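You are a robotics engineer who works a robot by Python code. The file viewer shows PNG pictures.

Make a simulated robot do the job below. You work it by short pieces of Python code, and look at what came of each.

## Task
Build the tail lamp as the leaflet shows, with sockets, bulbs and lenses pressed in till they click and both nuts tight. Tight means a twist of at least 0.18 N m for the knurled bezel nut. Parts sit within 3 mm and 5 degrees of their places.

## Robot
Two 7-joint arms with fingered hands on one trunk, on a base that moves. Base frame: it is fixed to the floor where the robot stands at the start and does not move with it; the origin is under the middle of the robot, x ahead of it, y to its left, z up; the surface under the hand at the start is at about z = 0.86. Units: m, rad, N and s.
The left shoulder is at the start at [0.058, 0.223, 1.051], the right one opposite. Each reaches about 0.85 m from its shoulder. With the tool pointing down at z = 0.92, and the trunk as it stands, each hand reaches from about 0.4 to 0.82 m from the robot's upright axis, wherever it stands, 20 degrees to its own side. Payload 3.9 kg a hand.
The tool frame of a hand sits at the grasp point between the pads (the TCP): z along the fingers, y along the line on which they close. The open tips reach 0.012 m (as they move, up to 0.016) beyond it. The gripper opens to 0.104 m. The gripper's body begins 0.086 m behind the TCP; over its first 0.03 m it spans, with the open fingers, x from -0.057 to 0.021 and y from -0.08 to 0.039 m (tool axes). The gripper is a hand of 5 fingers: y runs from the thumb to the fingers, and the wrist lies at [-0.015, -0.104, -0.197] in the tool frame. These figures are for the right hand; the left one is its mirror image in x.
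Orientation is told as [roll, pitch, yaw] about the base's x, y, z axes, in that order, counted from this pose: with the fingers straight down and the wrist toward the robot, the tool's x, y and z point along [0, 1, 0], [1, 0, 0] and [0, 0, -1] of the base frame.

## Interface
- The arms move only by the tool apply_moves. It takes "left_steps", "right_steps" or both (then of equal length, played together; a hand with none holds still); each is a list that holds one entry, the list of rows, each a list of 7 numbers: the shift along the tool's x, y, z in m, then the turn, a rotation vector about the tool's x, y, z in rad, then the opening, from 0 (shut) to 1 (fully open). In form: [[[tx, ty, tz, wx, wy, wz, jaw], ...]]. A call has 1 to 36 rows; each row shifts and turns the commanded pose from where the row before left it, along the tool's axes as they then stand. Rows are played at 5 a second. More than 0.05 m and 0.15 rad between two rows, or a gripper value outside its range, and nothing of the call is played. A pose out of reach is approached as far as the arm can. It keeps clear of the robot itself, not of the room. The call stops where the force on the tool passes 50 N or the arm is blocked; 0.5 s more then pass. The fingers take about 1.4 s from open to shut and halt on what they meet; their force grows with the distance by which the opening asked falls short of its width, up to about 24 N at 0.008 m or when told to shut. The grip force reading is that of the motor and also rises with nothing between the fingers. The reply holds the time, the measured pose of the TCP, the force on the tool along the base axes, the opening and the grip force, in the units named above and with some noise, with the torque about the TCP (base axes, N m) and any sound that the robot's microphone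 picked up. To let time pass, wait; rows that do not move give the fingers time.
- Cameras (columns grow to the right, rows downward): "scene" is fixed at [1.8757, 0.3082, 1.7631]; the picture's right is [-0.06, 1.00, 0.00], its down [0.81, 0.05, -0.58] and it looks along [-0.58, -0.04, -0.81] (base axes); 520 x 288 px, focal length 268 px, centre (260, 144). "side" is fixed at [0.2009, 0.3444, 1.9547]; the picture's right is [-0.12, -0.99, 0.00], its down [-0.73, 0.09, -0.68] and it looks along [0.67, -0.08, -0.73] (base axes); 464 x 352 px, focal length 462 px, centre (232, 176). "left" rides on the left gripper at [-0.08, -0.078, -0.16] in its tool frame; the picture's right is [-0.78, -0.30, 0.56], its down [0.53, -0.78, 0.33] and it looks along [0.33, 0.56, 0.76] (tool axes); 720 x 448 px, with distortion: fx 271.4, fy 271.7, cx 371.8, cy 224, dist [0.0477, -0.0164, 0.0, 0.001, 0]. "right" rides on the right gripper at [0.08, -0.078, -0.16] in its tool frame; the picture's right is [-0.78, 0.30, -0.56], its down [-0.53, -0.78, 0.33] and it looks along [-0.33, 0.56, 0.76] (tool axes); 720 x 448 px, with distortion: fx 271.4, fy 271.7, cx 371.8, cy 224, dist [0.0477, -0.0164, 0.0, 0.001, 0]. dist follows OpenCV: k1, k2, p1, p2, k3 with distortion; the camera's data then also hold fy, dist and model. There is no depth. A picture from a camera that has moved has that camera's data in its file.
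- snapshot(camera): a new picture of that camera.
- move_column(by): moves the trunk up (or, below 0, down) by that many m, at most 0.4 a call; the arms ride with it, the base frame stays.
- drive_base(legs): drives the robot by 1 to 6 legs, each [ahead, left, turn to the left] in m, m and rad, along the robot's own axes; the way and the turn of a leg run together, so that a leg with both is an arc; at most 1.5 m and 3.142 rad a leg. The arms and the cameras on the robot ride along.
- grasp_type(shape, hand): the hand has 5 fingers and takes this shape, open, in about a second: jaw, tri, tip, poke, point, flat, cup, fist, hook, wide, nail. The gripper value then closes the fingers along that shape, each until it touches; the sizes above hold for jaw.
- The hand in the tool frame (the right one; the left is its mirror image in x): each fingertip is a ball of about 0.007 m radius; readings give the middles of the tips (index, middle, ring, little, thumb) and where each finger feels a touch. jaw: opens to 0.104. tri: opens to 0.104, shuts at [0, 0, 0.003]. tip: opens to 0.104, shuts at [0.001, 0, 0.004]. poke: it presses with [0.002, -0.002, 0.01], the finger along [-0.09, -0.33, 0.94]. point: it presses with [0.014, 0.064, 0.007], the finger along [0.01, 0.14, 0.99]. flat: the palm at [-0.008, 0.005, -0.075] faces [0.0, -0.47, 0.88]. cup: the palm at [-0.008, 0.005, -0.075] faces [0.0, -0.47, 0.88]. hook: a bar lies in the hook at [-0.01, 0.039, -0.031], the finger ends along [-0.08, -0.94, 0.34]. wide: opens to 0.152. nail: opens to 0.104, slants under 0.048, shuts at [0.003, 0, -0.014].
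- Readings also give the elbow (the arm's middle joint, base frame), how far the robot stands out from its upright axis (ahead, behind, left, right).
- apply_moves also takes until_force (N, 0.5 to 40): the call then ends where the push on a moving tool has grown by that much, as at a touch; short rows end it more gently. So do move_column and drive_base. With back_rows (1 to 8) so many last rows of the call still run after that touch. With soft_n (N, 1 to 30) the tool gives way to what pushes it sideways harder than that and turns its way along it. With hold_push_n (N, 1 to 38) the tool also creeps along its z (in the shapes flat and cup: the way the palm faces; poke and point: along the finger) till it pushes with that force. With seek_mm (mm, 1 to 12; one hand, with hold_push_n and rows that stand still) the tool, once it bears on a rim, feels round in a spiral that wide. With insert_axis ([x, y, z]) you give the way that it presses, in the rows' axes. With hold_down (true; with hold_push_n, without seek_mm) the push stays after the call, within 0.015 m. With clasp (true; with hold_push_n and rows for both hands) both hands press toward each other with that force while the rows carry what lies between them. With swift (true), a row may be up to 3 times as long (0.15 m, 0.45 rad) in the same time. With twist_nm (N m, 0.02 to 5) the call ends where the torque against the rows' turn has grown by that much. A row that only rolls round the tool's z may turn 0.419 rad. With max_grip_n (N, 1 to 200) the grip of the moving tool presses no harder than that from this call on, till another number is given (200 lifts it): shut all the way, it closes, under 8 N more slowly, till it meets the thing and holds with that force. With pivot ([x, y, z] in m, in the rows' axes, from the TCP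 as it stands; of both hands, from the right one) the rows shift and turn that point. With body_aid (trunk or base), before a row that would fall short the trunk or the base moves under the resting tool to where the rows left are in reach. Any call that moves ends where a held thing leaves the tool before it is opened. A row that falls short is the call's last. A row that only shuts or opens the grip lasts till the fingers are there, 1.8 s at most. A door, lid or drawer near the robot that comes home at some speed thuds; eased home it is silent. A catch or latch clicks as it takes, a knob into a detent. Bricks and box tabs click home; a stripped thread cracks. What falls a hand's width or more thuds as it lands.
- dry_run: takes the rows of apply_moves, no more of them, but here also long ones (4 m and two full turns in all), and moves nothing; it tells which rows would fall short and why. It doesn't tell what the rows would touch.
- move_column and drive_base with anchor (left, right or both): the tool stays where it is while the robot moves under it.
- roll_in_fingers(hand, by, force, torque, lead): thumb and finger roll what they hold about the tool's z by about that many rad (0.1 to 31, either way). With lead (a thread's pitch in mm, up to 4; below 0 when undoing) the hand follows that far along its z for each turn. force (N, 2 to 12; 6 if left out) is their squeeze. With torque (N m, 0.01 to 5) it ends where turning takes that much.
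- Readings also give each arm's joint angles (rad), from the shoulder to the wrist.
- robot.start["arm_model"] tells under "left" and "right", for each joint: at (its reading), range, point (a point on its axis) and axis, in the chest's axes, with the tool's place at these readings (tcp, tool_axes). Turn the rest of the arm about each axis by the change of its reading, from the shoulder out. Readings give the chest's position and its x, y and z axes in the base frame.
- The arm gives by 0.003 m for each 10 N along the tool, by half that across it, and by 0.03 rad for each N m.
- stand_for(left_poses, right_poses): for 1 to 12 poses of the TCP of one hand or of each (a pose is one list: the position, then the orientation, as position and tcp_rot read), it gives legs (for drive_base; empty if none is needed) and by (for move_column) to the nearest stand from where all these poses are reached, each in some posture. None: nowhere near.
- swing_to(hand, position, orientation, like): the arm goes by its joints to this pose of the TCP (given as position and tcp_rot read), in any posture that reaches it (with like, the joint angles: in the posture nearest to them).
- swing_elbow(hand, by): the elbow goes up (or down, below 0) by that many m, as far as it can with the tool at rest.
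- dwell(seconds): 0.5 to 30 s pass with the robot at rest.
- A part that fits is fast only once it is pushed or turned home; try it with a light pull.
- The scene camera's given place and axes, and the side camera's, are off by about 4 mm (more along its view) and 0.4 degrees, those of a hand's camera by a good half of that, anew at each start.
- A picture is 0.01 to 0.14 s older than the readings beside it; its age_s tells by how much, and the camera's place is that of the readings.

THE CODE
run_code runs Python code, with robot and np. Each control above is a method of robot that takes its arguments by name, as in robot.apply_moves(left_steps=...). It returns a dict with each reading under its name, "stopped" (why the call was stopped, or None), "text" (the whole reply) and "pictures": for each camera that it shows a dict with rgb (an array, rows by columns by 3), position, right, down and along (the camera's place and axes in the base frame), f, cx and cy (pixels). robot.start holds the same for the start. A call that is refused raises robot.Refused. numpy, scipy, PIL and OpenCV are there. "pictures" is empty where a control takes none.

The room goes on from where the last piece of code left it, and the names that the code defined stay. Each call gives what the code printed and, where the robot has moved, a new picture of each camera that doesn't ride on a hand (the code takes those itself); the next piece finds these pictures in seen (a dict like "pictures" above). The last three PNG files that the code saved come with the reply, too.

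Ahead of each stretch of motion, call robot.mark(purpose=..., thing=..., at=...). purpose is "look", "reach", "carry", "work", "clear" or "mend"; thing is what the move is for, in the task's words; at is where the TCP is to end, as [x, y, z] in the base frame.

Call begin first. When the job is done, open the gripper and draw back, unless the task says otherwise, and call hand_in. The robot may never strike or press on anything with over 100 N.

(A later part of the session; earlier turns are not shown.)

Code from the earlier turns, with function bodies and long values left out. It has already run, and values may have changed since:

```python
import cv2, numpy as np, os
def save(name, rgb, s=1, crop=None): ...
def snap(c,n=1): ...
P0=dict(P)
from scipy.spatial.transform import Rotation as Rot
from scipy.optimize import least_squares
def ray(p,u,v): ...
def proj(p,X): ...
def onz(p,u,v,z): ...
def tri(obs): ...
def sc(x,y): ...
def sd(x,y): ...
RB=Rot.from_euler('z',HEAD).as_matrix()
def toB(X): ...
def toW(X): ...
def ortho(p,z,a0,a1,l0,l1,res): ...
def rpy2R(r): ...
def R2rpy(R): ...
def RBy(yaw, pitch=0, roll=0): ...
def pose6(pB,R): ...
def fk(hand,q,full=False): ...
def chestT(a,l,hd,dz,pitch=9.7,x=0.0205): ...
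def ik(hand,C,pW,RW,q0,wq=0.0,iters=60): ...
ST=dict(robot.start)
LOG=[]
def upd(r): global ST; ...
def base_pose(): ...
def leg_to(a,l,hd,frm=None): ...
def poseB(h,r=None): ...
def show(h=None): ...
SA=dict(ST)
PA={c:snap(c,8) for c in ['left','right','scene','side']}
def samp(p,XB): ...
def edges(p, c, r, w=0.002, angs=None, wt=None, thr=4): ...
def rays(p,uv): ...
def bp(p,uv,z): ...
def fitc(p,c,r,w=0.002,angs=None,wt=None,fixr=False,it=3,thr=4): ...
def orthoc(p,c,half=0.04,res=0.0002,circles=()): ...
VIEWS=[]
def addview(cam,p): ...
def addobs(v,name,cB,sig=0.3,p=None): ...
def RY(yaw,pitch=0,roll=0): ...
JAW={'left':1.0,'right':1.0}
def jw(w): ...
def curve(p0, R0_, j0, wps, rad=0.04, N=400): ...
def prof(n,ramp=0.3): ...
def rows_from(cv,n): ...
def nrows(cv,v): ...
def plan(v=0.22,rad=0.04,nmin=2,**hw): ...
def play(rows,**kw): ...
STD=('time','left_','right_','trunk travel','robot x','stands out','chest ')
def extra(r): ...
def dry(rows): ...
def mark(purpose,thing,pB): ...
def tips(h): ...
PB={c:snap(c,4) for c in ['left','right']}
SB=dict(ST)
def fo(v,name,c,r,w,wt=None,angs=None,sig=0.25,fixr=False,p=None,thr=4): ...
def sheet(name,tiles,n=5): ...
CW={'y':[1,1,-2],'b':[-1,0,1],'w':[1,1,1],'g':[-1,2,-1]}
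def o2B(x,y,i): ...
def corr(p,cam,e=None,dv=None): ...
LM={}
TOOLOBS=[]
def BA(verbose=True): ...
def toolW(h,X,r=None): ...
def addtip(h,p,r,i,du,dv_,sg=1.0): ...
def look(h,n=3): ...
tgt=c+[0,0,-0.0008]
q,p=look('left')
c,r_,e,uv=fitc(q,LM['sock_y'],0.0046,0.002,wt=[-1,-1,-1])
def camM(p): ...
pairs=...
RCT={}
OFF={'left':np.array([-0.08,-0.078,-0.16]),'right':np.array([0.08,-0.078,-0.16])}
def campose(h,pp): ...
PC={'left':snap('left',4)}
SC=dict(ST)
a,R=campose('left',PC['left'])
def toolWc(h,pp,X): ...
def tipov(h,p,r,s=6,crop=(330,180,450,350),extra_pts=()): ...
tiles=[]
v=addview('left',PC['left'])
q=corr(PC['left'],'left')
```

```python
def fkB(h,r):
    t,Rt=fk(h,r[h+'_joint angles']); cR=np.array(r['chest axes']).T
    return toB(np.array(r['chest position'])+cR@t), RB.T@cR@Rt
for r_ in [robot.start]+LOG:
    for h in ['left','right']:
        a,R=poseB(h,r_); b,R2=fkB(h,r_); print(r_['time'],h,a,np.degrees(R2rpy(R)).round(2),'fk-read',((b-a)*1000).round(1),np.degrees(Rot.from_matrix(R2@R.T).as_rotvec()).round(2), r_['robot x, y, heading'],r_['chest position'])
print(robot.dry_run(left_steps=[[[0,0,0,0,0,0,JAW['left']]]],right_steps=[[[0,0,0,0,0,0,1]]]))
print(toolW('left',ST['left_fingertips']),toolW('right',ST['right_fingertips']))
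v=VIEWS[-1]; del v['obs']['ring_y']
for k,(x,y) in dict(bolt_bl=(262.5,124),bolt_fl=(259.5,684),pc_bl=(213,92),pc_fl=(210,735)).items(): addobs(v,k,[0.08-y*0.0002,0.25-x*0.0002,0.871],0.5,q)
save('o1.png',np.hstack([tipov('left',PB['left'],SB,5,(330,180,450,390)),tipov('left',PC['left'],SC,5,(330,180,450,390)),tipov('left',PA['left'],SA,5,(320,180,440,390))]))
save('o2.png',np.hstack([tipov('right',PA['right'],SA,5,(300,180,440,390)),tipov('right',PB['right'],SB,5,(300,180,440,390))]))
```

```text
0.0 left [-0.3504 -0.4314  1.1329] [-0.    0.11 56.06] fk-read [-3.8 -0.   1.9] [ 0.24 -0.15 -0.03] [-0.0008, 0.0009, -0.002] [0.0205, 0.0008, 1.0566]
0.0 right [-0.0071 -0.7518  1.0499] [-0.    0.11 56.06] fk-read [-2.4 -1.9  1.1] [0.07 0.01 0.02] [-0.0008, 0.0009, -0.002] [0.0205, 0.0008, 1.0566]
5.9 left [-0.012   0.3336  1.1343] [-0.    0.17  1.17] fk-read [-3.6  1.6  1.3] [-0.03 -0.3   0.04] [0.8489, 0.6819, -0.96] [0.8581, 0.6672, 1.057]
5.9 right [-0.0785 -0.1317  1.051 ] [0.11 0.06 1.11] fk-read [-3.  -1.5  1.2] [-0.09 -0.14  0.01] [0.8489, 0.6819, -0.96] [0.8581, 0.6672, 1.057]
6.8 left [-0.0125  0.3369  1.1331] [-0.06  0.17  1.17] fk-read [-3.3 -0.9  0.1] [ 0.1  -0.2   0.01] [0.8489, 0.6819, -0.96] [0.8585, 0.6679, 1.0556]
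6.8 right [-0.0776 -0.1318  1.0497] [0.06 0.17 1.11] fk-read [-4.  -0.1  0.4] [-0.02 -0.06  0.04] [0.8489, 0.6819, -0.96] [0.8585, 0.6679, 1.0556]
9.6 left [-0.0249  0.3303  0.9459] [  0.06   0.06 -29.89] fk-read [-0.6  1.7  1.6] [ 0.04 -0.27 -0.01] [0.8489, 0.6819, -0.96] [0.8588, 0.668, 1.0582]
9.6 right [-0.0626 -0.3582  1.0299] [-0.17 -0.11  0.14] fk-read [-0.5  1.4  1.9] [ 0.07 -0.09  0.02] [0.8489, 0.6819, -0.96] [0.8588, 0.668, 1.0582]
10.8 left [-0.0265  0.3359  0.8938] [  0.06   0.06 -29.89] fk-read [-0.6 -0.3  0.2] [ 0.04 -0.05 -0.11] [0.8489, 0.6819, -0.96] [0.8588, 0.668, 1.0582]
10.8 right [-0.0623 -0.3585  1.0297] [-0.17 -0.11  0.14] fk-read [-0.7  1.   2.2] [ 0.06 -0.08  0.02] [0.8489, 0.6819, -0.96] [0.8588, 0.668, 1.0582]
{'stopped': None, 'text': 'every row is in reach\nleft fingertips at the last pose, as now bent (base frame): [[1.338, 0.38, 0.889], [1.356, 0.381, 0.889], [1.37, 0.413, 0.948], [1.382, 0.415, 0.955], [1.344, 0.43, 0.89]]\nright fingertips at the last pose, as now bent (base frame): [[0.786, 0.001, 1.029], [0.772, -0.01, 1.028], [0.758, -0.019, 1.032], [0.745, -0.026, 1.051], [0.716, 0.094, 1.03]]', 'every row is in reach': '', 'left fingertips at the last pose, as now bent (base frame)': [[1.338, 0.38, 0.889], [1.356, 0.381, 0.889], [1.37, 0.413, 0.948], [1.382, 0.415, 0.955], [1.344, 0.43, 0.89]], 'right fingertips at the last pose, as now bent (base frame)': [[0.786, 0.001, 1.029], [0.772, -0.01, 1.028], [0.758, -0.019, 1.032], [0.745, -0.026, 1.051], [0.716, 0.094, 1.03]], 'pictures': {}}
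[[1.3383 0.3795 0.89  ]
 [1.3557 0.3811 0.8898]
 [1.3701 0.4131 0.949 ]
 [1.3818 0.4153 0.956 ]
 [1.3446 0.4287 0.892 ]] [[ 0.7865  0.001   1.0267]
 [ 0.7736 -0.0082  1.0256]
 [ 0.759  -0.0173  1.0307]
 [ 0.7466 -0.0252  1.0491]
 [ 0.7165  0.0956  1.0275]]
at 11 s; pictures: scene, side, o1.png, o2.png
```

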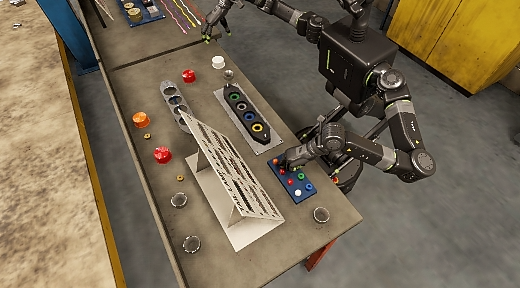

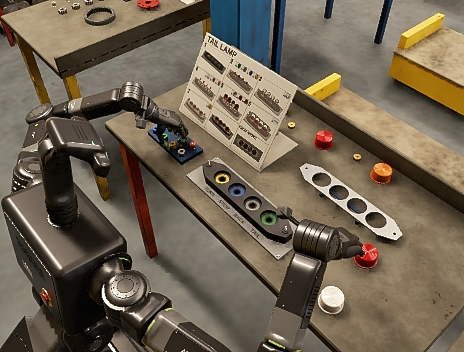

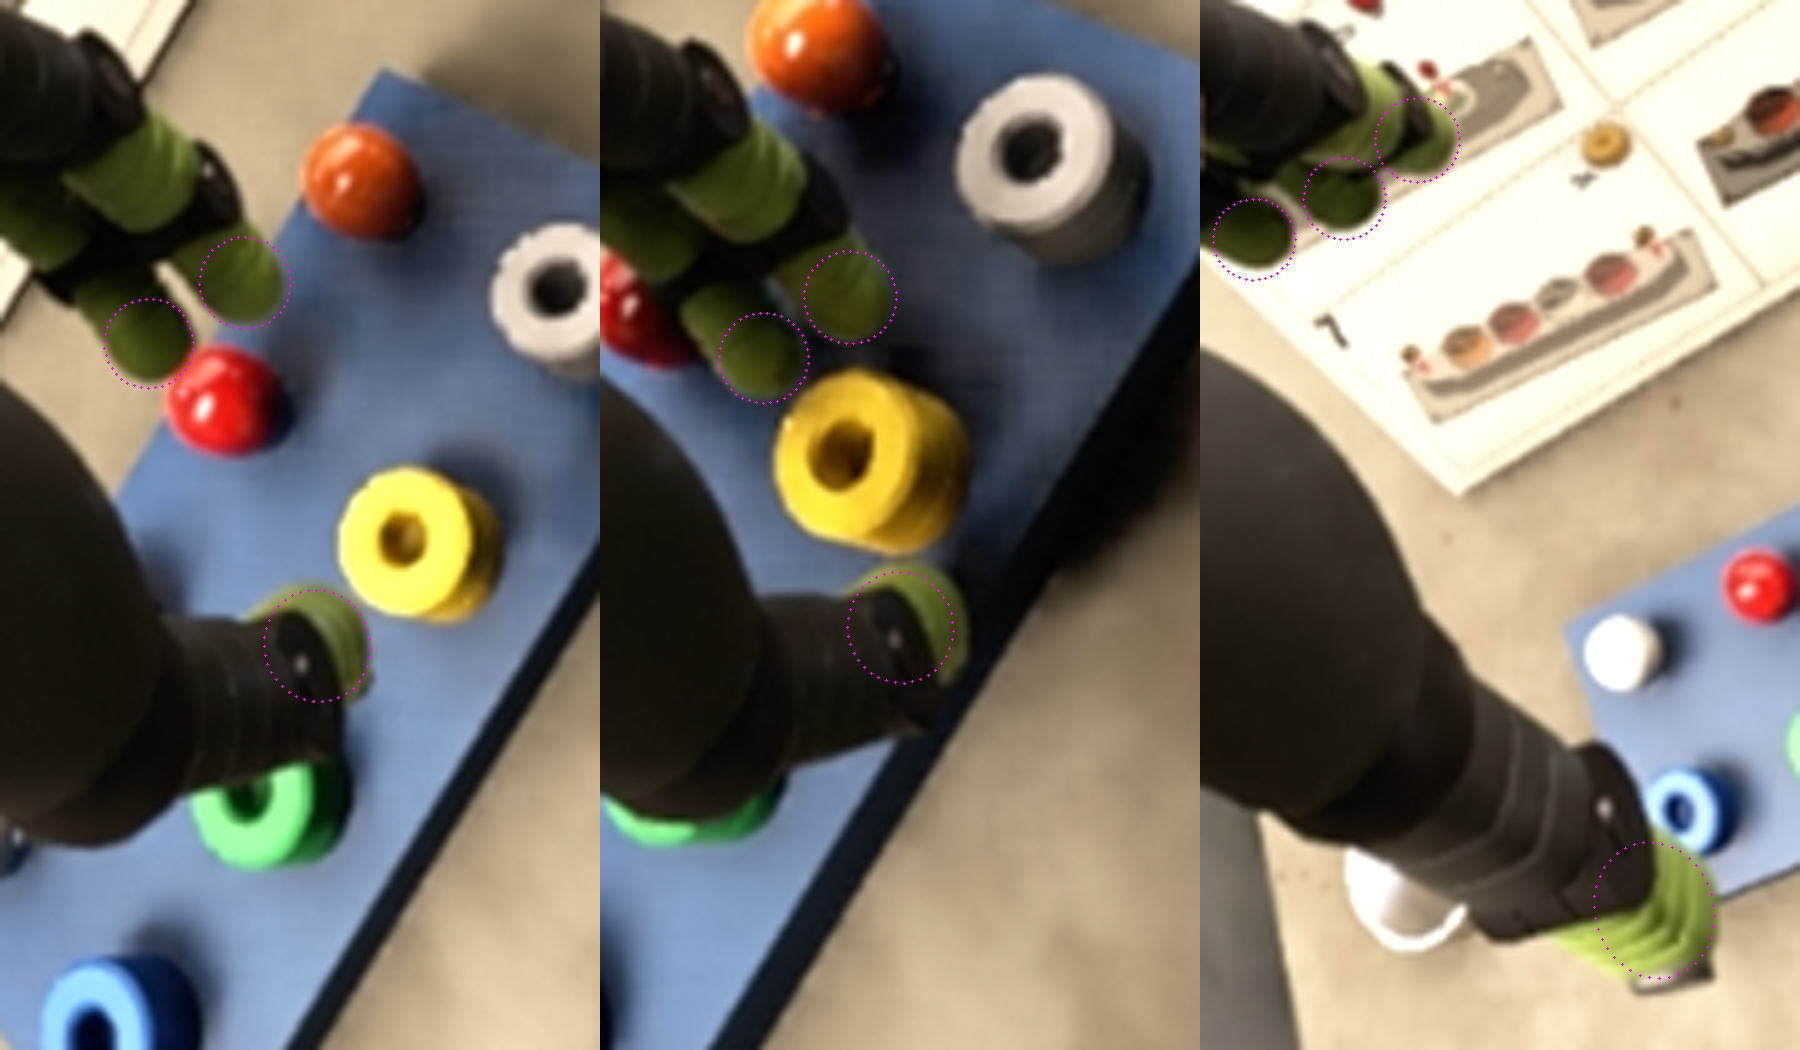

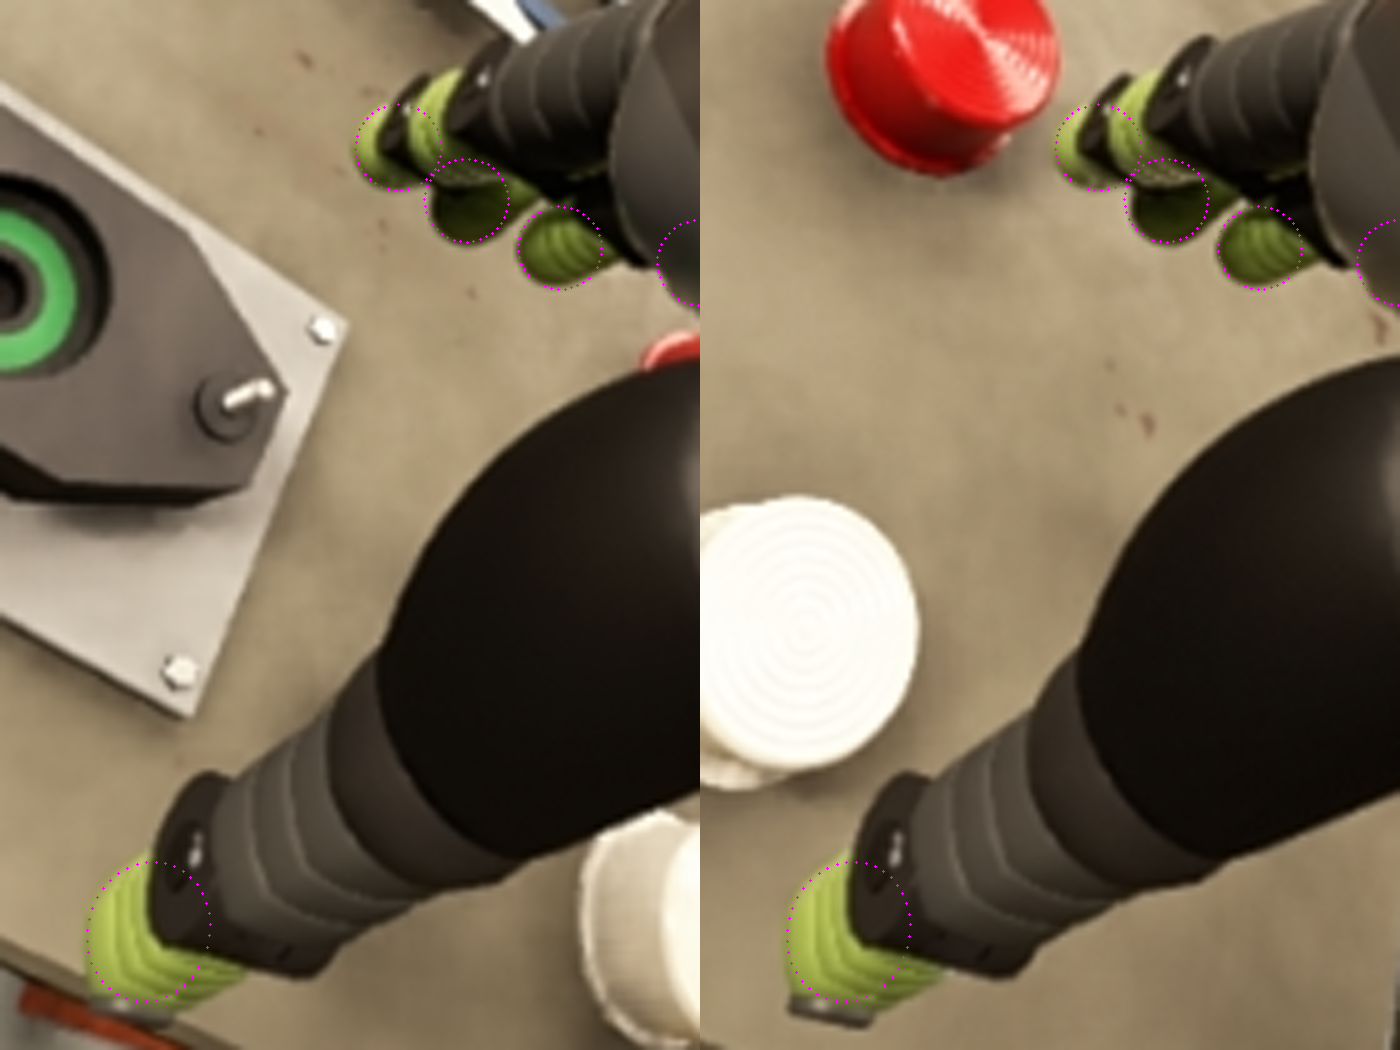

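```python
import time
_rs=np.random.RandomState(1)
PROBES=[np.zeros(6)]+[np.r_[_rs.uniform(-.03,.03,2),_rs.uniform(-.08,0),_rs.uniform(-.4,.4,2),_rs.uniform(-.8,.8)] for i in range(9)]
CMD={}; TIP={}
def sync(hs=('left','right')):
    D={h:[] for h in hs}
    for pr in PROBES:
        r=robot.dry_run(**{h+'_steps':[[[*map(float,pr),JAW[h]]]] for h in hs})
        for h in hs:
            k=h+' fingertips at the last pose, as now bent (base frame)'
            if k in r: D[h].append((pr,toB(np.array(r[k]))))
    for h in hs:
        p0,R0_=poseB(h); t0=np.array(ST[h+'_fingertips'])
        def f(x):
            R=R0_@Rot.from_rotvec(x[3:6]).as_matrix(); tp=t0+x[6:].reshape(5,3)
            return np.concatenate([((p0+x[:3]+(pr[:3]+tp@Rot.from_rotvec(pr[3:]).as_matrix().T)@R.T)-X).ravel()/0.0003 for pr,X in D[h]]+[x[6:]/0.001])
        s=least_squares(f,np.zeros(21),x_scale=0.001)
        CMD[h]=(p0+s.x[:3],R0_@Rot.from_rotvec(s.x[3:6]).as_matrix()); TIP[h]=t0+s.x[6:].reshape(5,3)
        print('cmd',h,CMD[h][0],np.degrees(R2rpy(CMD[h][1])).round(2),'cmd-read mm',(s.x[:3]*1000).round(1),'n',len(D[h]),'rms',round(float(np.sqrt(np.mean(s.fun**2))),2))
t=time.time(); sync(); print(time.time()-t); print(TIP)
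```

```text
cmd left [-0.0266  0.3355  0.8932] [  0.08  -0.19 -30.07] cmd-read mm [-0.2 -0.3 -0.6] n 10 rms 0.83
cmd right [-0.0622 -0.3602  1.0314] [-0.01 -0.1   0.06] cmd-read mm [ 0.2 -1.7  1.7] n 10 rms 0.91
1.5821619033813477
{'left': array([[-0.0091,  0.024 ,  0.004 ],
       [ 0.009 ,  0.0238,  0.004 ],
       [ 0.025 , -0.0069, -0.055 ],
       [ 0.0368, -0.0081, -0.0621],
       [ 0.0001, -0.0251,  0.0029]]), 'right': array([[ 0.0059,  0.0582,  0.0027],
       [-0.0112,  0.059 ,  0.0036],
       [-0.028 ,  0.0591, -0.0004],
       [-0.043 ,  0.057 , -0.0194],
       [ 0.0001, -0.0588,  0.0017]])}
at 11 s; pictures: scene, side
```

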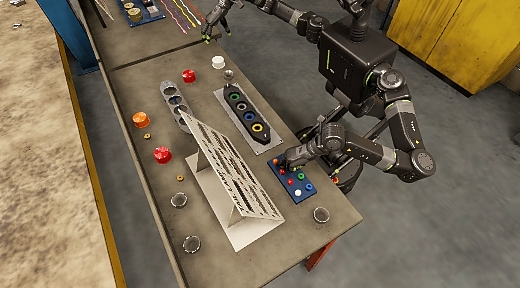

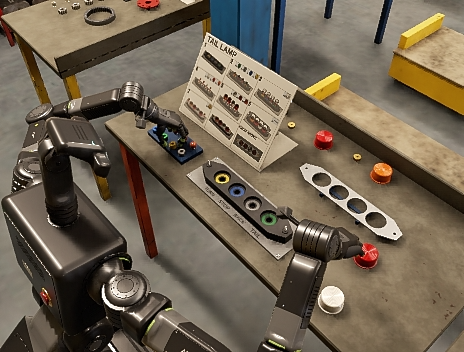

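```python
def fuse(h,pp,reads,cmd=None,wc=1.5):
    a,Rc=campose(h,pp); ps=[a]+[poseB(h,r_)[0] for r_ in reads]; w=[1]*len(ps); Rs=[Rc]+[poseB(h,r_)[1] for r_ in reads]
    if cmd is not None: ps.append(np.array(cmd)); w.append(wc)
    a=np.average(ps,axis=0,weights=w); R=Rot.from_matrix(np.array(Rs)).mean().as_matrix()
    Rt=RB@R; M=Rt@RCT[h]; q=dict(pp); q.update(position=toW(a)+Rt@OFF[h],right=M[:,0],down=M[:,1],along=M[:,2]); return q
# shared (mirrored) mount rotation
Mx=np.diag([-1,1,1.]); Rm=Rot.from_matrix(np.array([RCT['left'],Mx@RCT['right']@Mx])).mean().as_matrix(); RCT['left']=Rm; RCT['right']=Mx@Rm@Mx
VIEWS[0]['p']=fuse('right',PA['right'],LOG[0:2]); VIEWS[1]['p']=fuse('left',PA['left'],LOG[0:2])
VIEWS[2]['p']=fuse('left',PB['left'],[SB],[-0.0246,0.3325,0.9458]); VIEWS[3]['p']=fuse('right',PB['right'],[SB],CMD['right'][0])
VIEWS[6]['p']=fuse('left',PC['left'],[SC],CMD['left'][0])
TOOLOBS.clear()
def addtip(h,p,tip,r,i,du,dv_,sg=1.0):
    u,v=proj(corr(p,h),toolWc(h,p,r[h+'_fingertips'][i]))[0]
    TOOLOBS.append((h,p,toolWc(h,p,tip),u+du,v+dv_,sg))
for i,d in {0:(-0.7,-0.9),1:(-0.3,-1.0),4:(0,-1.0)}.items(): addtip('left',PB['left'],[[-0.009,0.0273,0.004],[0.009,0.0273,0.004],0,0,[0,-0.0275,0.003]][i],SB,i,*d)
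for i,d in {0:(-0.3,-0.6),1:(-0.3,-0.8),4:(2.2,-1.0)}.items(): addtip('left',PC['left'],[[-0.009,0.024,0.004],[0.009,0.024,0.004],0,0,[0,-0.0247,0.003]][i],SC,i,*d)
for i,d in {0:(-0.6,0),1:(0.4,0.6),2:(0,-0.2),4:(0,-0.6)}.items(): addtip('right',PB['right'],TIP['right'][i],SB,i,*d,sg=1.0)
BA()
def vpose(i):
    v=VIEWS[i]; return campose(v['cam'],corr(v['p'],v['cam'],np.zeros(6),v['dv']))
a,R=vpose(6); print(a,'socket in tool frame',(LM['sock_y']-a)@R)
```

```text
rms 0.4275540397620165
left [ 0.1  2.  -0.5 -0.3 -0.6  3.1] [0.6 0.7 1.2 2.7 2.7 2.3]
right [ 1.3 -0.9  1.1 -1.9  1.  -6. ] [0.6 0.8 0.9 3.1 2.6 2. ]
scene [ 0.  -0.6 -1.7  0.5  2.7  2.4] [3.5 3.4 3.7 3.1 3.2 3.5]
side [-0.5  1.  -4.  -0.9 -0.2  2.9] [3.6 3.6 4.  2.5 2.5 2.7]
0 right [-0.2  0.4  0.   0.7  1.   0.6]
1 left [ 0.1  0.1  0.   0.2 -0.4 -0. ]
2 left [ 0.  -0.2 -0.1 -0.8  0.8 -0.3]
3 right [ 0.3 -0.3 -0.1 -0.5 -0.3 -0.3]
6 left [-0.1  0.   0.1  0.6 -0.7  0.1]
bolt_bl [0.0533 0.2001 0.8697] [1.  0.7 1.2]
bolt_br [ 0.051  -0.2028  0.8697] [1.2 0.9 1.2]
bolt_fl [-0.0583  0.2007  0.8697] [0.8 0.7 1.2]
bolt_fr [-0.0609 -0.202   0.8697] [0.9 0.8 1.2]
pc_bl [0.0619 0.209  0.8673] [1.  0.7 1.2]
pc_br [ 0.0595 -0.2111  0.8673] [1.2 0.9 1.2]
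pc_fl [-0.0676  0.2091  0.8673] [0.8 0.7 1.2]
pc_fr [-0.07   -0.211   0.8673] [0.9 0.8 1.2]
ring_b [-0.004   0.0343  0.8882] [0.8 0.6 1.2]
ring_g [-0.0048 -0.106   0.8882] [0.9 0.7 1.2]
ring_w [-0.0044 -0.0359  0.8882] [0.8 0.6 1.2]
ring_y [-0.0035  0.1045  0.8882] [0.9 0.7 1.2]
sock_b [-0.0254  0.4345  0.8928] [0.9 1.  1.3]
sock_g [-0.0257  0.3847  0.8928] [0.9 0.8 1.3]
sock_w [-0.0263  0.2844  0.8928] [0.9 0.6 1.3]
sock_y [-0.0261  0.3349  0.8928] [0.9 0.6 1.3]
[-0.0262  0.3354  0.894 ] socket in tool frame [-0.0004  0.0003  0.0012]
at 11 s; pictures: none, as the robot has not moved
```

```python
def applyrows(h,rows):
    p,R=CMD[h]
    for r in rows: p=p+R@np.array(r[:3]); R=R@Rot.from_rotvec(r[3:6]).as_matrix()
    CMD[h]=(p,R)
def plan(v=0.22,rad=0.04,nmin=2,**hw):
    cvs={h:curve(*CMD[h],JAW[h],w,rad) for h,w in hw.items()}
    n=max([nmin]+[nrows(c,v) for c in cvs.values()])
    return {h:rows_from(c,n) for h,c in cvs.items()}
def play(rows,**kw):
    n=len(next(iter(rows.values())))
    for i in range(0,n,36):
        r=upd(robot.apply_moves(**{h+'_steps':[x[i:i+36]] for h,x in rows.items()},**kw))
        for h,x in rows.items(): JAW[h]=x[min(n,i+36)-1][6]; applyrows(h,x[i:i+36])
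        extra(r)
        if r['stopped']: print('STOPPED',r['stopped']); break
    sync(tuple(rows))
    return r
def extra(r):
    for ln in r['text'].split('\n'):
        if (not ln.startswith(STD) or 'touch' in ln or 'mean' in ln) and 'joints allow' not in ln: print('   >',ln)
def still(h,jaw=None,n=1): return [[0,0,0,0,0,0,JAW[h] if jaw is None else jaw] for i in range(n)]
def look(h,n=3):
    pp=snap(h,n); f=fuse(h,pp,[ST],CMD[h][0] if np.linalg.norm(ST[h+'_ft_force'])<3 else None); return corr(f,h),f
q=corr(VIEWS[0]['p'],'right',None,VIEWS[0]['dv'])
for k in 'bwg':
    for z in [0.898,0.900,0.902]:
        c,r_,e,uv=fitc(q,[*LM['ring_'+k][:2],z],0.0265,0.002,wt=[-1,-1,-1],angs=np.arange(-90,90,5),thr=1); print(k,z,c[:2]-LM['ring_'+k][:2],round(r_,4),round(e,2))
r=play({'left':[[0,0,0.0012,0,0,0,jw(0.028)]]+still('left',0)}); show('left'); tips('left'); print(TIP['left'])
q,pD=look('left'); SD=dict(ST)
c,r_,e,uv=fitc(q,LM['sock_y'],0.005,0.002,wt=[-1,-1,-1]); a,R=campose('left',pD); print(c,r_,e,'in tool',(c-a)@R)
save('left.png',tipov('left',pD,ST,8,(320,190,450,350)))
```

```text
b 0.898 [0.0007 0.0005] 0.0272 0.19
b 0.9 [-0.0004 -0.0001] 0.0271 0.2
b 0.902 [-0.0013 -0.0006] 0.0268 0.18
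w 0.898 [0.0006 0.0001] 0.0272 0.1
w 0.9 [-0.0004  0.    ] 0.027 0.1
w 0.902 [-0.0013 -0.0001] 0.0268 0.1
g 0.898 [0.001  0.0001] 0.0268 0.19
g 0.9 [-0.      0.0004] 0.0266 0.11
g 0.902 [-0.001   0.0007] 0.0265 0.12
   > left_touch: [[-0.0066, 0.014, 0.0033], [0.0058, 0.0127, 0.0049], -, -, [-0.0014, -0.0077, 0.0017]]
cmd left [-0.0267  0.3357  0.8919] [  0.13  -0.19 -30.4 ] cmd-read mm [-0.   0.5 -1.6] n 10 rms 0.89
left p [-0.0267  0.3352  0.8935] rpy [  0.1   0.1 -29.9] F [-0.5  1.7  0.4] M [ 0.02 -0.    0.02] w 0.0211 gf 24.0 q [1.297, 1.072, -0.892, 1.951, 1.321, -1.285, 0.246] elb [-0.327  0.587  0.994]
t 11.9 base [-0.534   0.0785] 1.05 chest z 1.0582 stopped None
left [[-0.0093, 0.0167, 0.0031], [0.0102, 0.0158, 0.0031], [0.0255, -0.0078, -0.062], [0.0363, -0.0067, -0.0668], [-0.001, -0.0128, 0.0005]]
[[-0.0091  0.0172  0.003 ]
 [ 0.0098  0.0161  0.0029]
 [ 0.025  -0.008  -0.0621]
 [ 0.036  -0.007  -0.0671]
 [-0.001  -0.013   0.0009]]
[-0.0241  0.334   0.8928] 0.0047001303600916885 0.5176280996638818 in tool [ 0.0003  0.003  -0.0002]
at 12 s; pictures: scene, side, left.png
```

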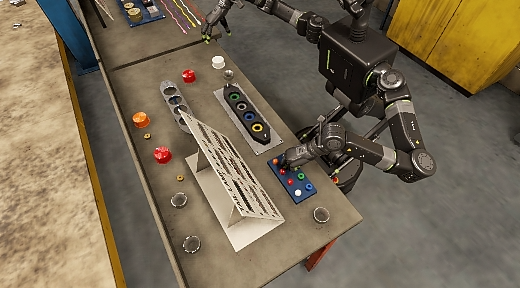

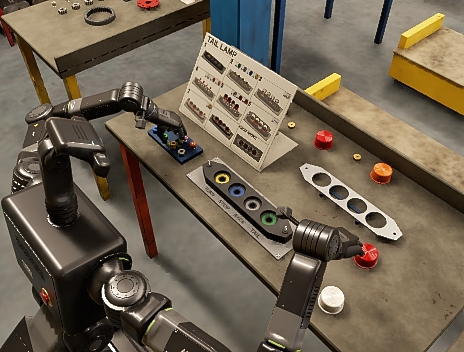

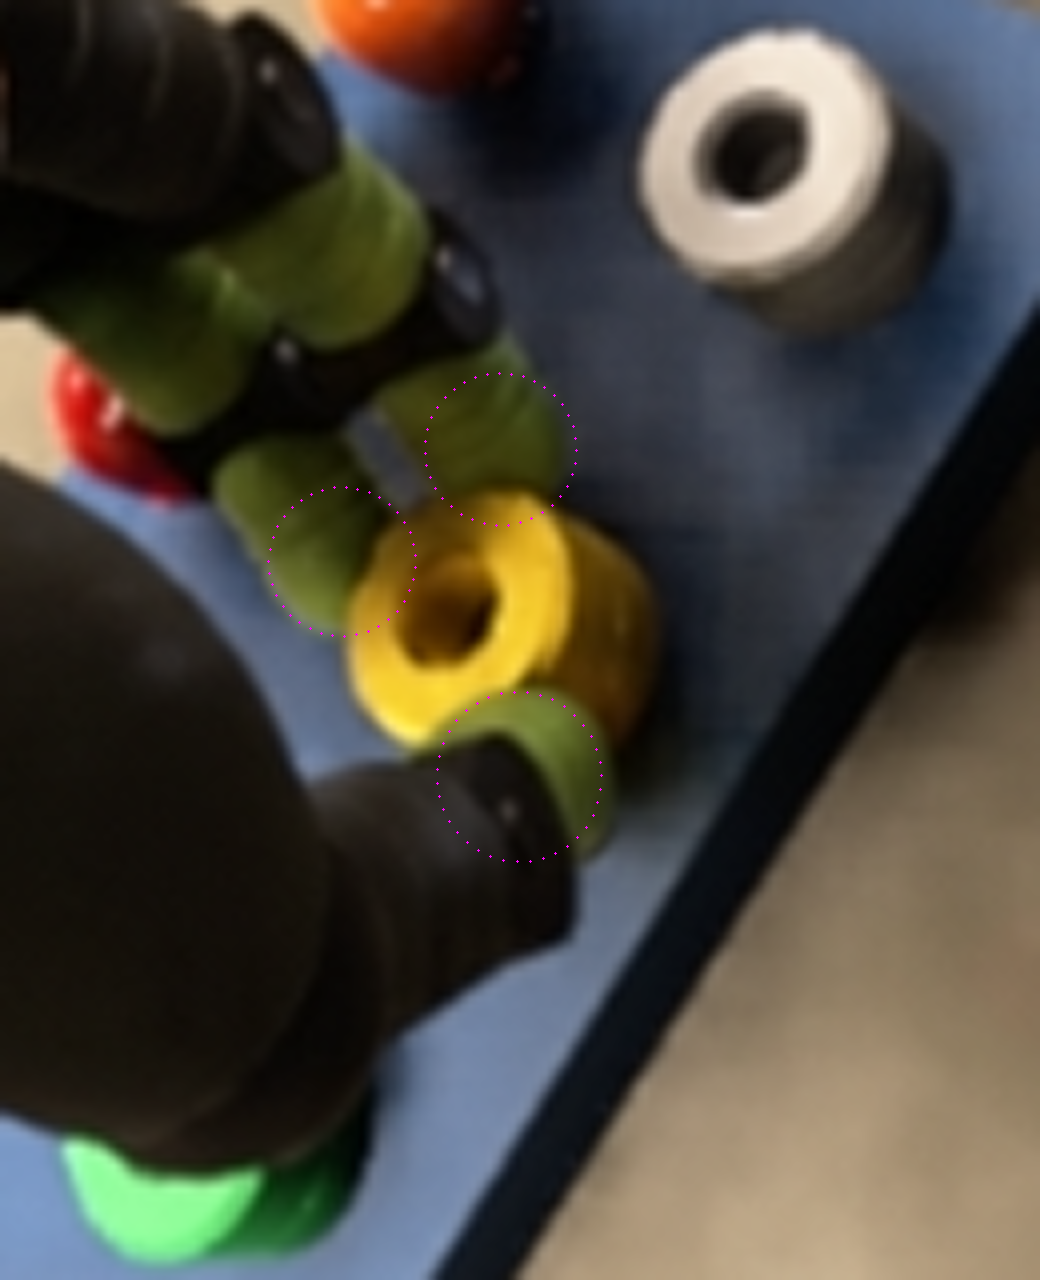

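```python
p0,Rr=CMD['left']; H=LM['ring_y']
Rg=RY(-30); hov=np.array([H[0],H[1],0.93])-Rg@np.array([0,0.002,0])
mark('carry','yellow socket',[hov[0],hov[1],0.902])
r=play(plan(left=[(p0+[0,0,0.07],None),(np.r_[hov[:2]+[0,0.01],0.97],Rg),(hov,Rg)],rad=0.045)); show('left'); tips('left')
q,pE=look('left',4); SE=dict(ST)
save('left.png',tipov('left',pE,ST,8,(320,190,470,350))); save('o1.png',pE['rgb'],2)
```

```text
> left_touch: [[-0.007, 0.0135, 0.0041], [0.0069, 0.0128, 0.0037], -, -, [0.0, -0.0071, 0.0017]]
cmd left [-0.0041  0.1056  0.9303] [ -0.07  -0.08 -29.65] cmd-read mm [-1.   0.6  0.8] n 10 rms 0.91
left p [-0.0031  0.105   0.9295] rpy [  0.1   0.1 -29.9] F [-0.1  0.1 -0.8] M [0.01 0.02 0.01] w 0.0195 gf 23.6 q [1.569, 0.447, -1.112, 1.805, 1.072, -1.491, 0.691] elb [-0.185  0.434  1.009]
t 14.7 base [-0.534   0.0785] 1.05 chest z 1.0575 stopped None
left [[-0.0086, 0.0177, 0.0034], [0.0102, 0.0158, 0.0031], [0.0248, -0.0043, -0.0668], [0.037, -0.0045, -0.071], [0.0005, -0.0121, 0.0015]]
at 15 s; pictures: scene, side, left.png, o1.png
```

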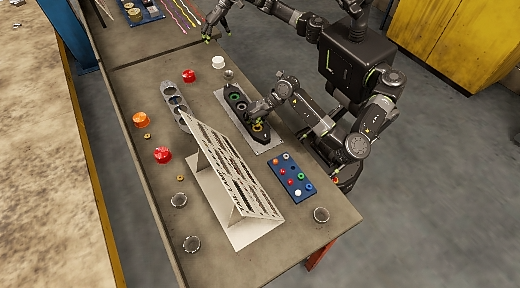

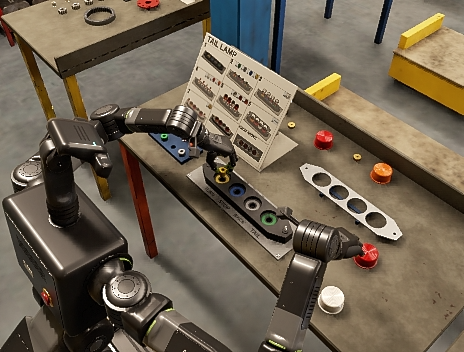

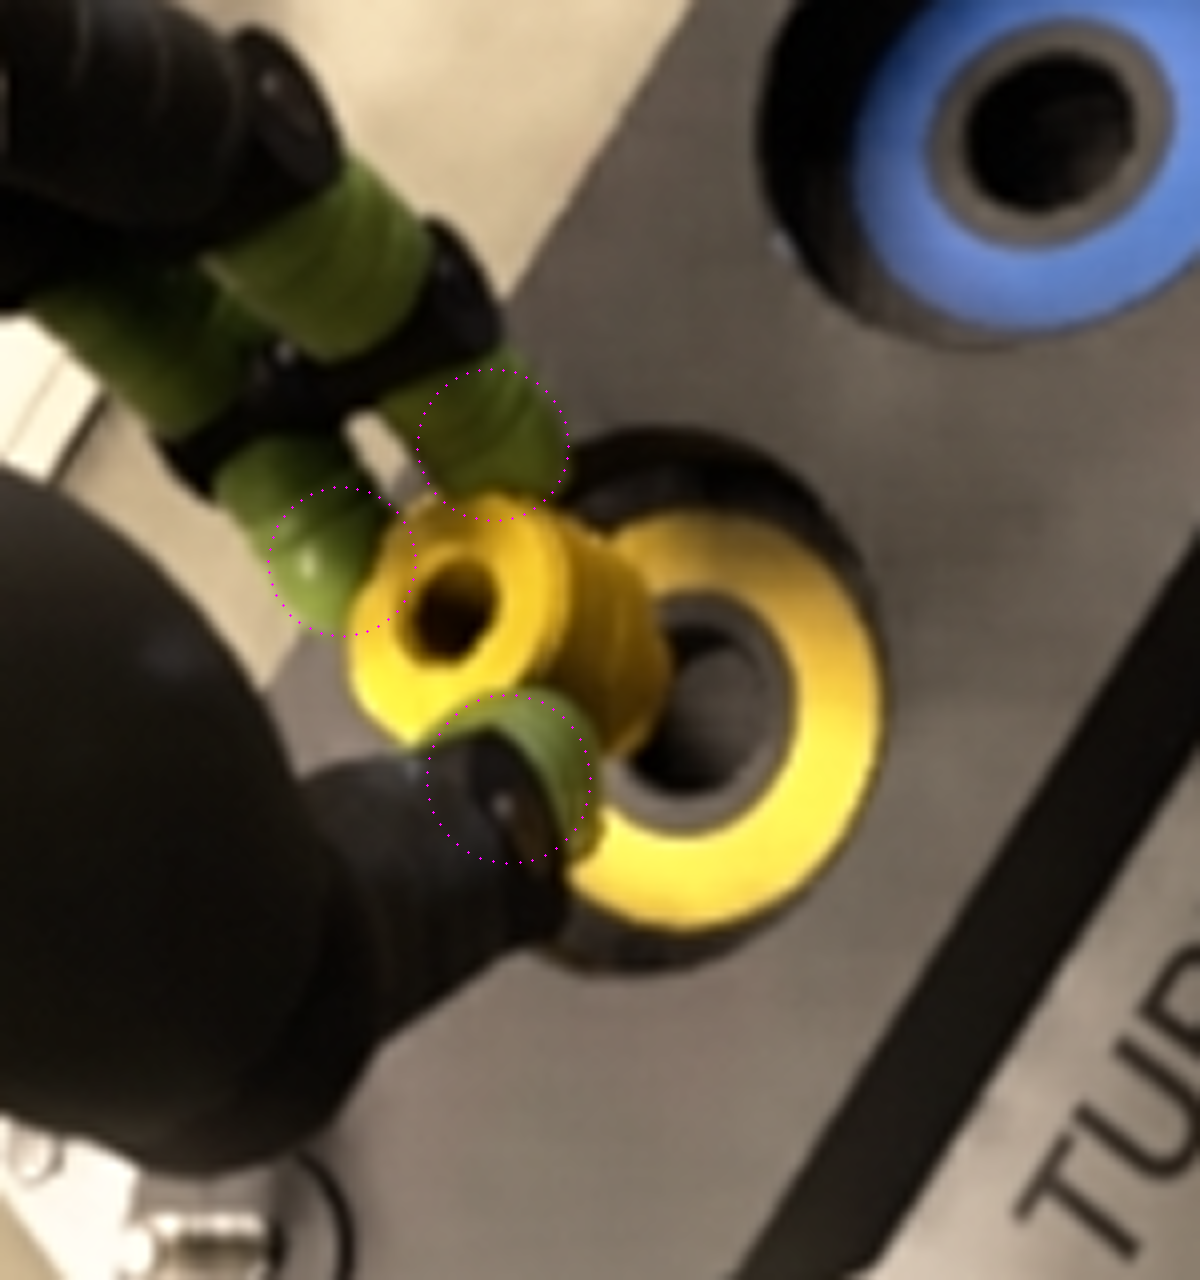

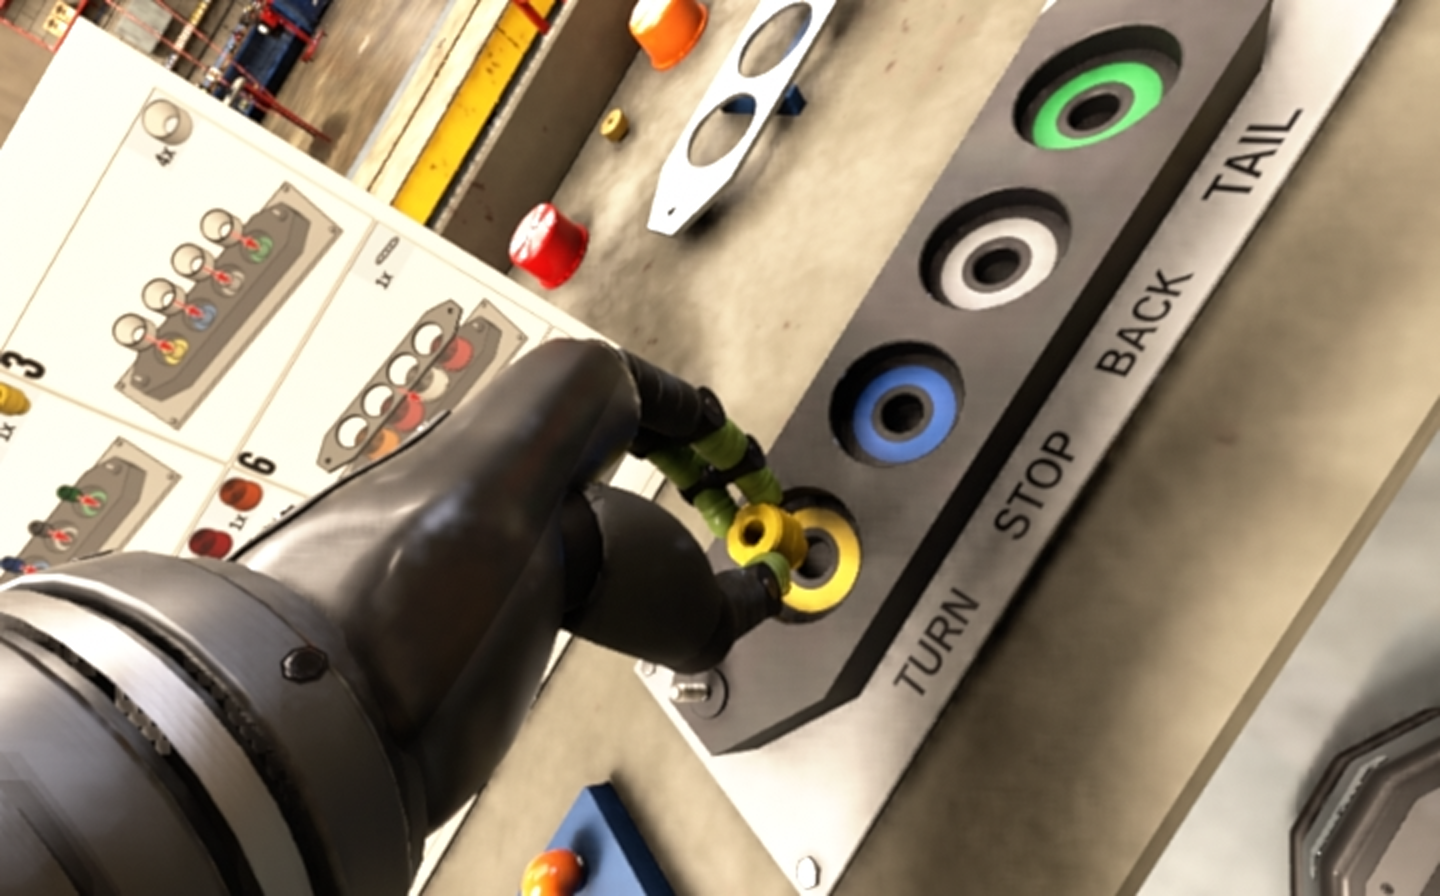

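```python
def circ(c,ax,r,n=120,th=None):
    ax=np.array(ax,float); ax/=np.linalg.norm(ax); e1=np.cross([0,1,0],ax); e1/=np.linalg.norm(e1); e2=np.cross(ax,e1)
    th=(np.linspace(0,2*np.pi,n,endpoint=False) if th is None else np.radians(th))[:,None]
    return np.array(c)+r*(np.cos(th)*e1+np.sin(th)*e2)
def ov(q,ptsets,s=10,crop=(350,235,440,320),gain=1.0,gamma=1.0):
    x0,y0,x1,y1=crop; img=cv2.resize(q['rgb'][y0:y1,x0:x1],None,fx=s,fy=s,interpolation=cv2.INTER_CUBIC)
    img=np.clip(255*(img/255.*gain)**gamma,0,255).astype(np.uint8).copy()
    cols=[(255,0,255),(0,255,255),(255,0,0),(0,0,255),(0,255,0),(255,255,255)]
    for i,X in enumerate(ptsets):
        for u,v in proj(q,toW(X)): cv2.circle(img,(int(round((u-x0)*s)),int(round((v-y0)*s))),1,cols[i%6],-1)
    return img
def ringview(h,f,ks='ybwg',angs={},add=True,sig=0.2):
    global tiles
    tiles=[]; q=corr(f,h); v=addview(h,f)
    for k in ks: fo(v,'ring_'+k,LM['ring_'+k],0.0127,0.003,-np.array(CW[k]),p=q,angs=angs.get(k),sig=sig,fixr=k in angs)
    return v
v=ringview('left',pE,angs={'y':np.arange(150,330,4)}); sheet('o2.png',tiles,4)
BA()
q=corr(pE,'left',None,v['dv']); a,R=vpose(len(VIEWS)-1); print(a)
c,r_,e,uv=fitc(q,a+R@[0,0.003,0],0.005,0.002,wt=[-1,-1,-1]); print('bore',c,r_,e,(c-a)@R)
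def sockmodel(c,ax): 
    ax=np.array(ax)/np.linalg.norm(ax)
    return [circ(c,ax,0.005,40),circ(c-0.001*ax,ax,0.012,70),circ(c-0.014*ax,ax,0.012,70),circ(c-0.026*ax,ax,0.008,50)]
save('o1.png',np.hstack([ov(q,sockmodel(c,R@[0,np.sin(np.radians(t)),-1]),crop=(355,240,415,300),gamma=0.7) for t in (0,5,10)]))
```

```text
left ring_y [-0.0032  0.1039  0.8882] 0.0127 0.1 45
left ring_b [-0.0038  0.0339  0.8882] 0.0127 0.05 60
left ring_w [-0.0043 -0.036   0.8882] 0.0128 0.05 60
left ring_g [-0.0047 -0.106   0.8882] 0.0127 0.1 60
rms 0.42007178133736817
left [ 0.1  2.  -0.8 -0.4 -0.5  2.5] [0.6 0.6 1.1 2.4 2.5 1.6]
right [ 1.3 -0.8  1.4 -1.7  1.2 -5.7] [0.6 0.8 0.9 2.9 2.6 1.8]
scene [-0.1 -0.7 -2.2  0.5  2.6  2.2] [3.5 3.4 3.6 3.1 3.2 3.5]
side [-0.3  1.1 -4.5 -0.9 -0.2  2.6] [3.6 3.7 3.9 2.5 2.5 2.6]
0 right [-0.3  0.3 -0.   0.6  1.   0.5]
1 left [ 0.1  0.1  0.1  0.1 -0.5 -0. ]
2 left [ 0.  -0.3 -0.2 -0.8  0.8 -0.4]
3 right [ 0.2 -0.3 -0.  -0.4 -0.3 -0.3]
6 left [-0.2 -0.   0.   0.6 -0.6  0. ]
7 left [ 0.1  0.2  0.1  0.1 -0.   0.2]
bolt_bl [0.0535 0.1999 0.8696] [0.9 0.6 1.2]
bolt_br [ 0.0511 -0.2029  0.8696] [1.2 0.8 1.2]
bolt_fl [-0.0583  0.2004  0.8696] [0.8 0.6 1.2]
bolt_fr [-0.0608 -0.2021  0.8696] [0.9 0.8 1.2]
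pc_bl [0.0622 0.2087 0.8672] [0.9 0.6 1.2]
pc_br [ 0.0596 -0.2112  0.8672] [1.2 0.9 1.2]
pc_fl [-0.0676  0.2088  0.8672] [0.7 0.6 1.2]
pc_fr [-0.0699 -0.2111  0.8672] [0.9 0.8 1.2]
ring_b [-0.0038  0.034   0.8882] [0.8 0.5 1.1]
ring_g [-0.0047 -0.1062  0.8882] [0.8 0.6 1.1]
ring_w [-0.0043 -0.0361  0.8882] [0.8 0.5 1.1]
ring_y [-0.0034  0.1042  0.8882] [0.8 0.5 1.1]
sock_b [-0.0255  0.4345  0.8927] [0.9 0.9 1.3]
sock_g [-0.0257  0.3846  0.8927] [0.9 0.8 1.3]
sock_w [-0.0263  0.2843  0.8927] [0.8 0.5 1.3]
sock_y [-0.0261  0.3348  0.8927] [0.8 0.6 1.3]
[-0.004   0.1058  0.9298]
bore [-0.0013  0.1038  0.9298] 0.004761087626375835 0.3522175358799525 [-0.0004  0.0034 -0.    ]
at 15 s; pictures: o2.png, o1.png
```

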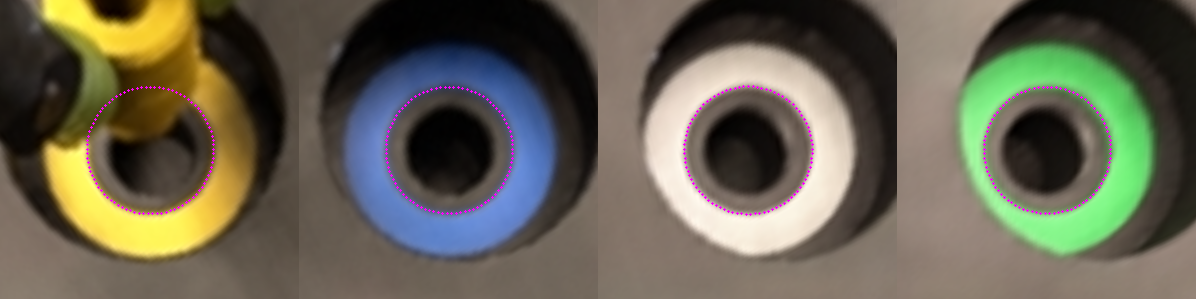

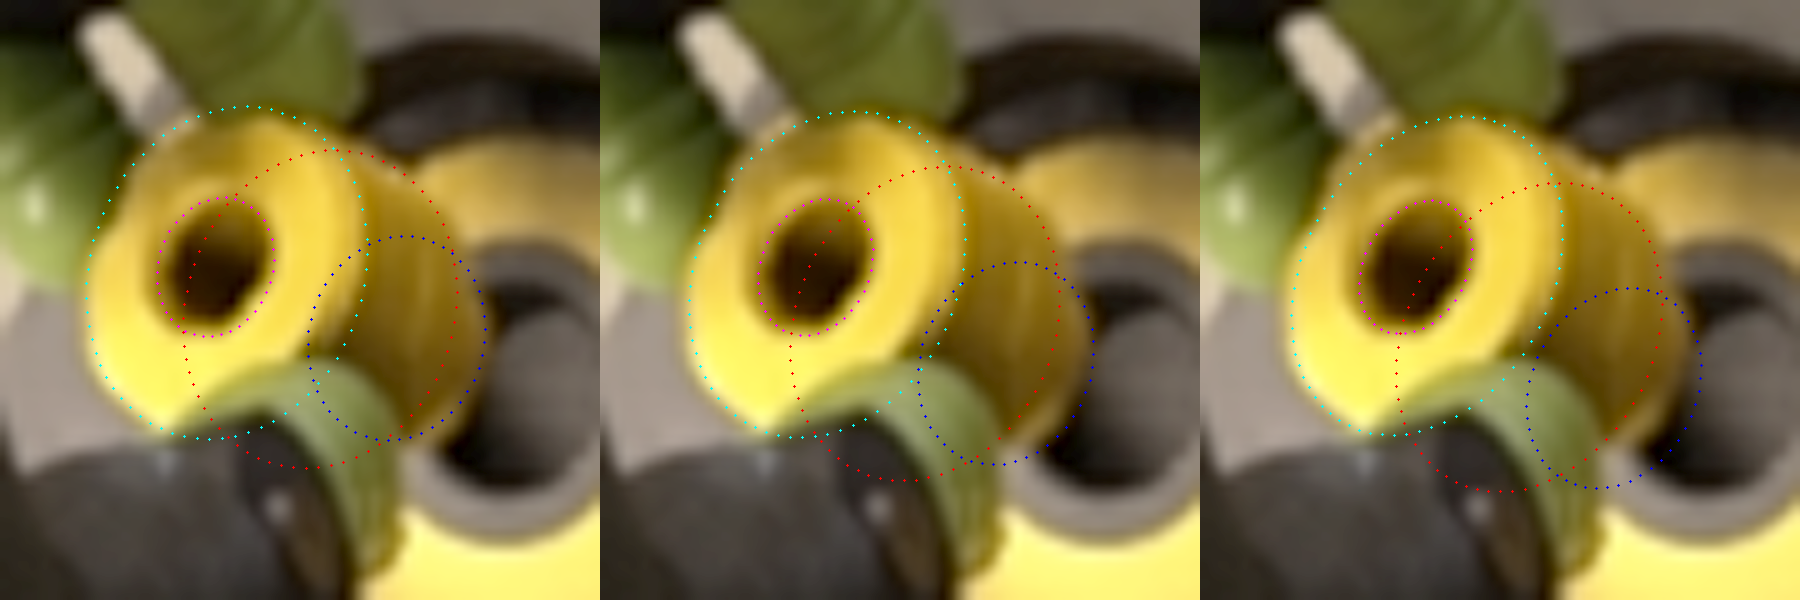

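```python
off=np.array([-0.0004,0.0028,0]); H=LM['ring_y']
d=(H-R@off-a); print(d)
p0,Rr=CMD['left']; xy=p0[:2]+d[:2]
def line(h,pts,step,jaw=None):
    # straight rows through points, each at most 'step' long, orientation kept
    p,R=CMD[h]; rows=[]
    for k,t in enumerate(pts):
        t=np.array(t,float); st=step[k] if np.ndim(step) else step
        n=max(1,int(np.ceil(np.linalg.norm(t-p)/st-1e-6)))
        rows+=[[*map(float,R.T@(t-p)/n),0,0,0,JAW[h] if jaw is None else jaw] for i in range(n)]; p=t
    return rows
r=play({'left':line('left',[np.r_[xy,0.92],np.r_[xy,0.899]],[0.005,0.003])},until_force=8); show('left'); tips('left')
q,pF=look('left'); save('left.png',tipov('left',pF,ST,8,(320,190,470,350)))
```

```text
[-0.0016  0.0001 -0.0416]
   > left_touch: [[-0.0047, 0.0133, 0.0028], [0.0067, 0.0125, 0.006], -, -, [0.0001, -0.0068, 0.001]]
   > stopped in row 10 (left hand): the force on the tool changed by as much as was asked; the commanded pose now lies on the row's line, as far along as the tool got
STOPPED stopped in row 10 (left hand): the force on the tool changed by as much as was asked; the commanded pose now lies on the row's line, as far along as the tool got
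cmd left [-0.0059  0.106   0.9088] [  0.13   0.14 -29.68] cmd-read mm [-1.5  0.   0.6] n 10 rms 0.82
left p [-0.0044  0.106   0.9082] rpy [  0.1  -0.2 -29.9] F [ 2.2 -1.7  0.1] M [ 0.   -0.09 -0.01] w 0.0197 gf 24.4 q [1.525, 0.457, -1.126, 1.827, 1.028, -1.463, 0.703] elb [-0.189  0.435  0.997]
t 17.2 base [-0.534   0.0785] 1.05 chest z 1.0573 stopped stopped in row 10 (left hand): the force on the tool changed by as much as was asked; the commanded pose now lies on the row's line, as far along as the tool got
left [[-0.0076, 0.0178, 0.0026], [0.0102, 0.0158, 0.0031], [0.0248, -0.0043, -0.0668], [0.037, -0.0045, -0.071], [0.0005, -0.0121, 0.0015]]
at 17 s; pictures: scene, side, left.png
```

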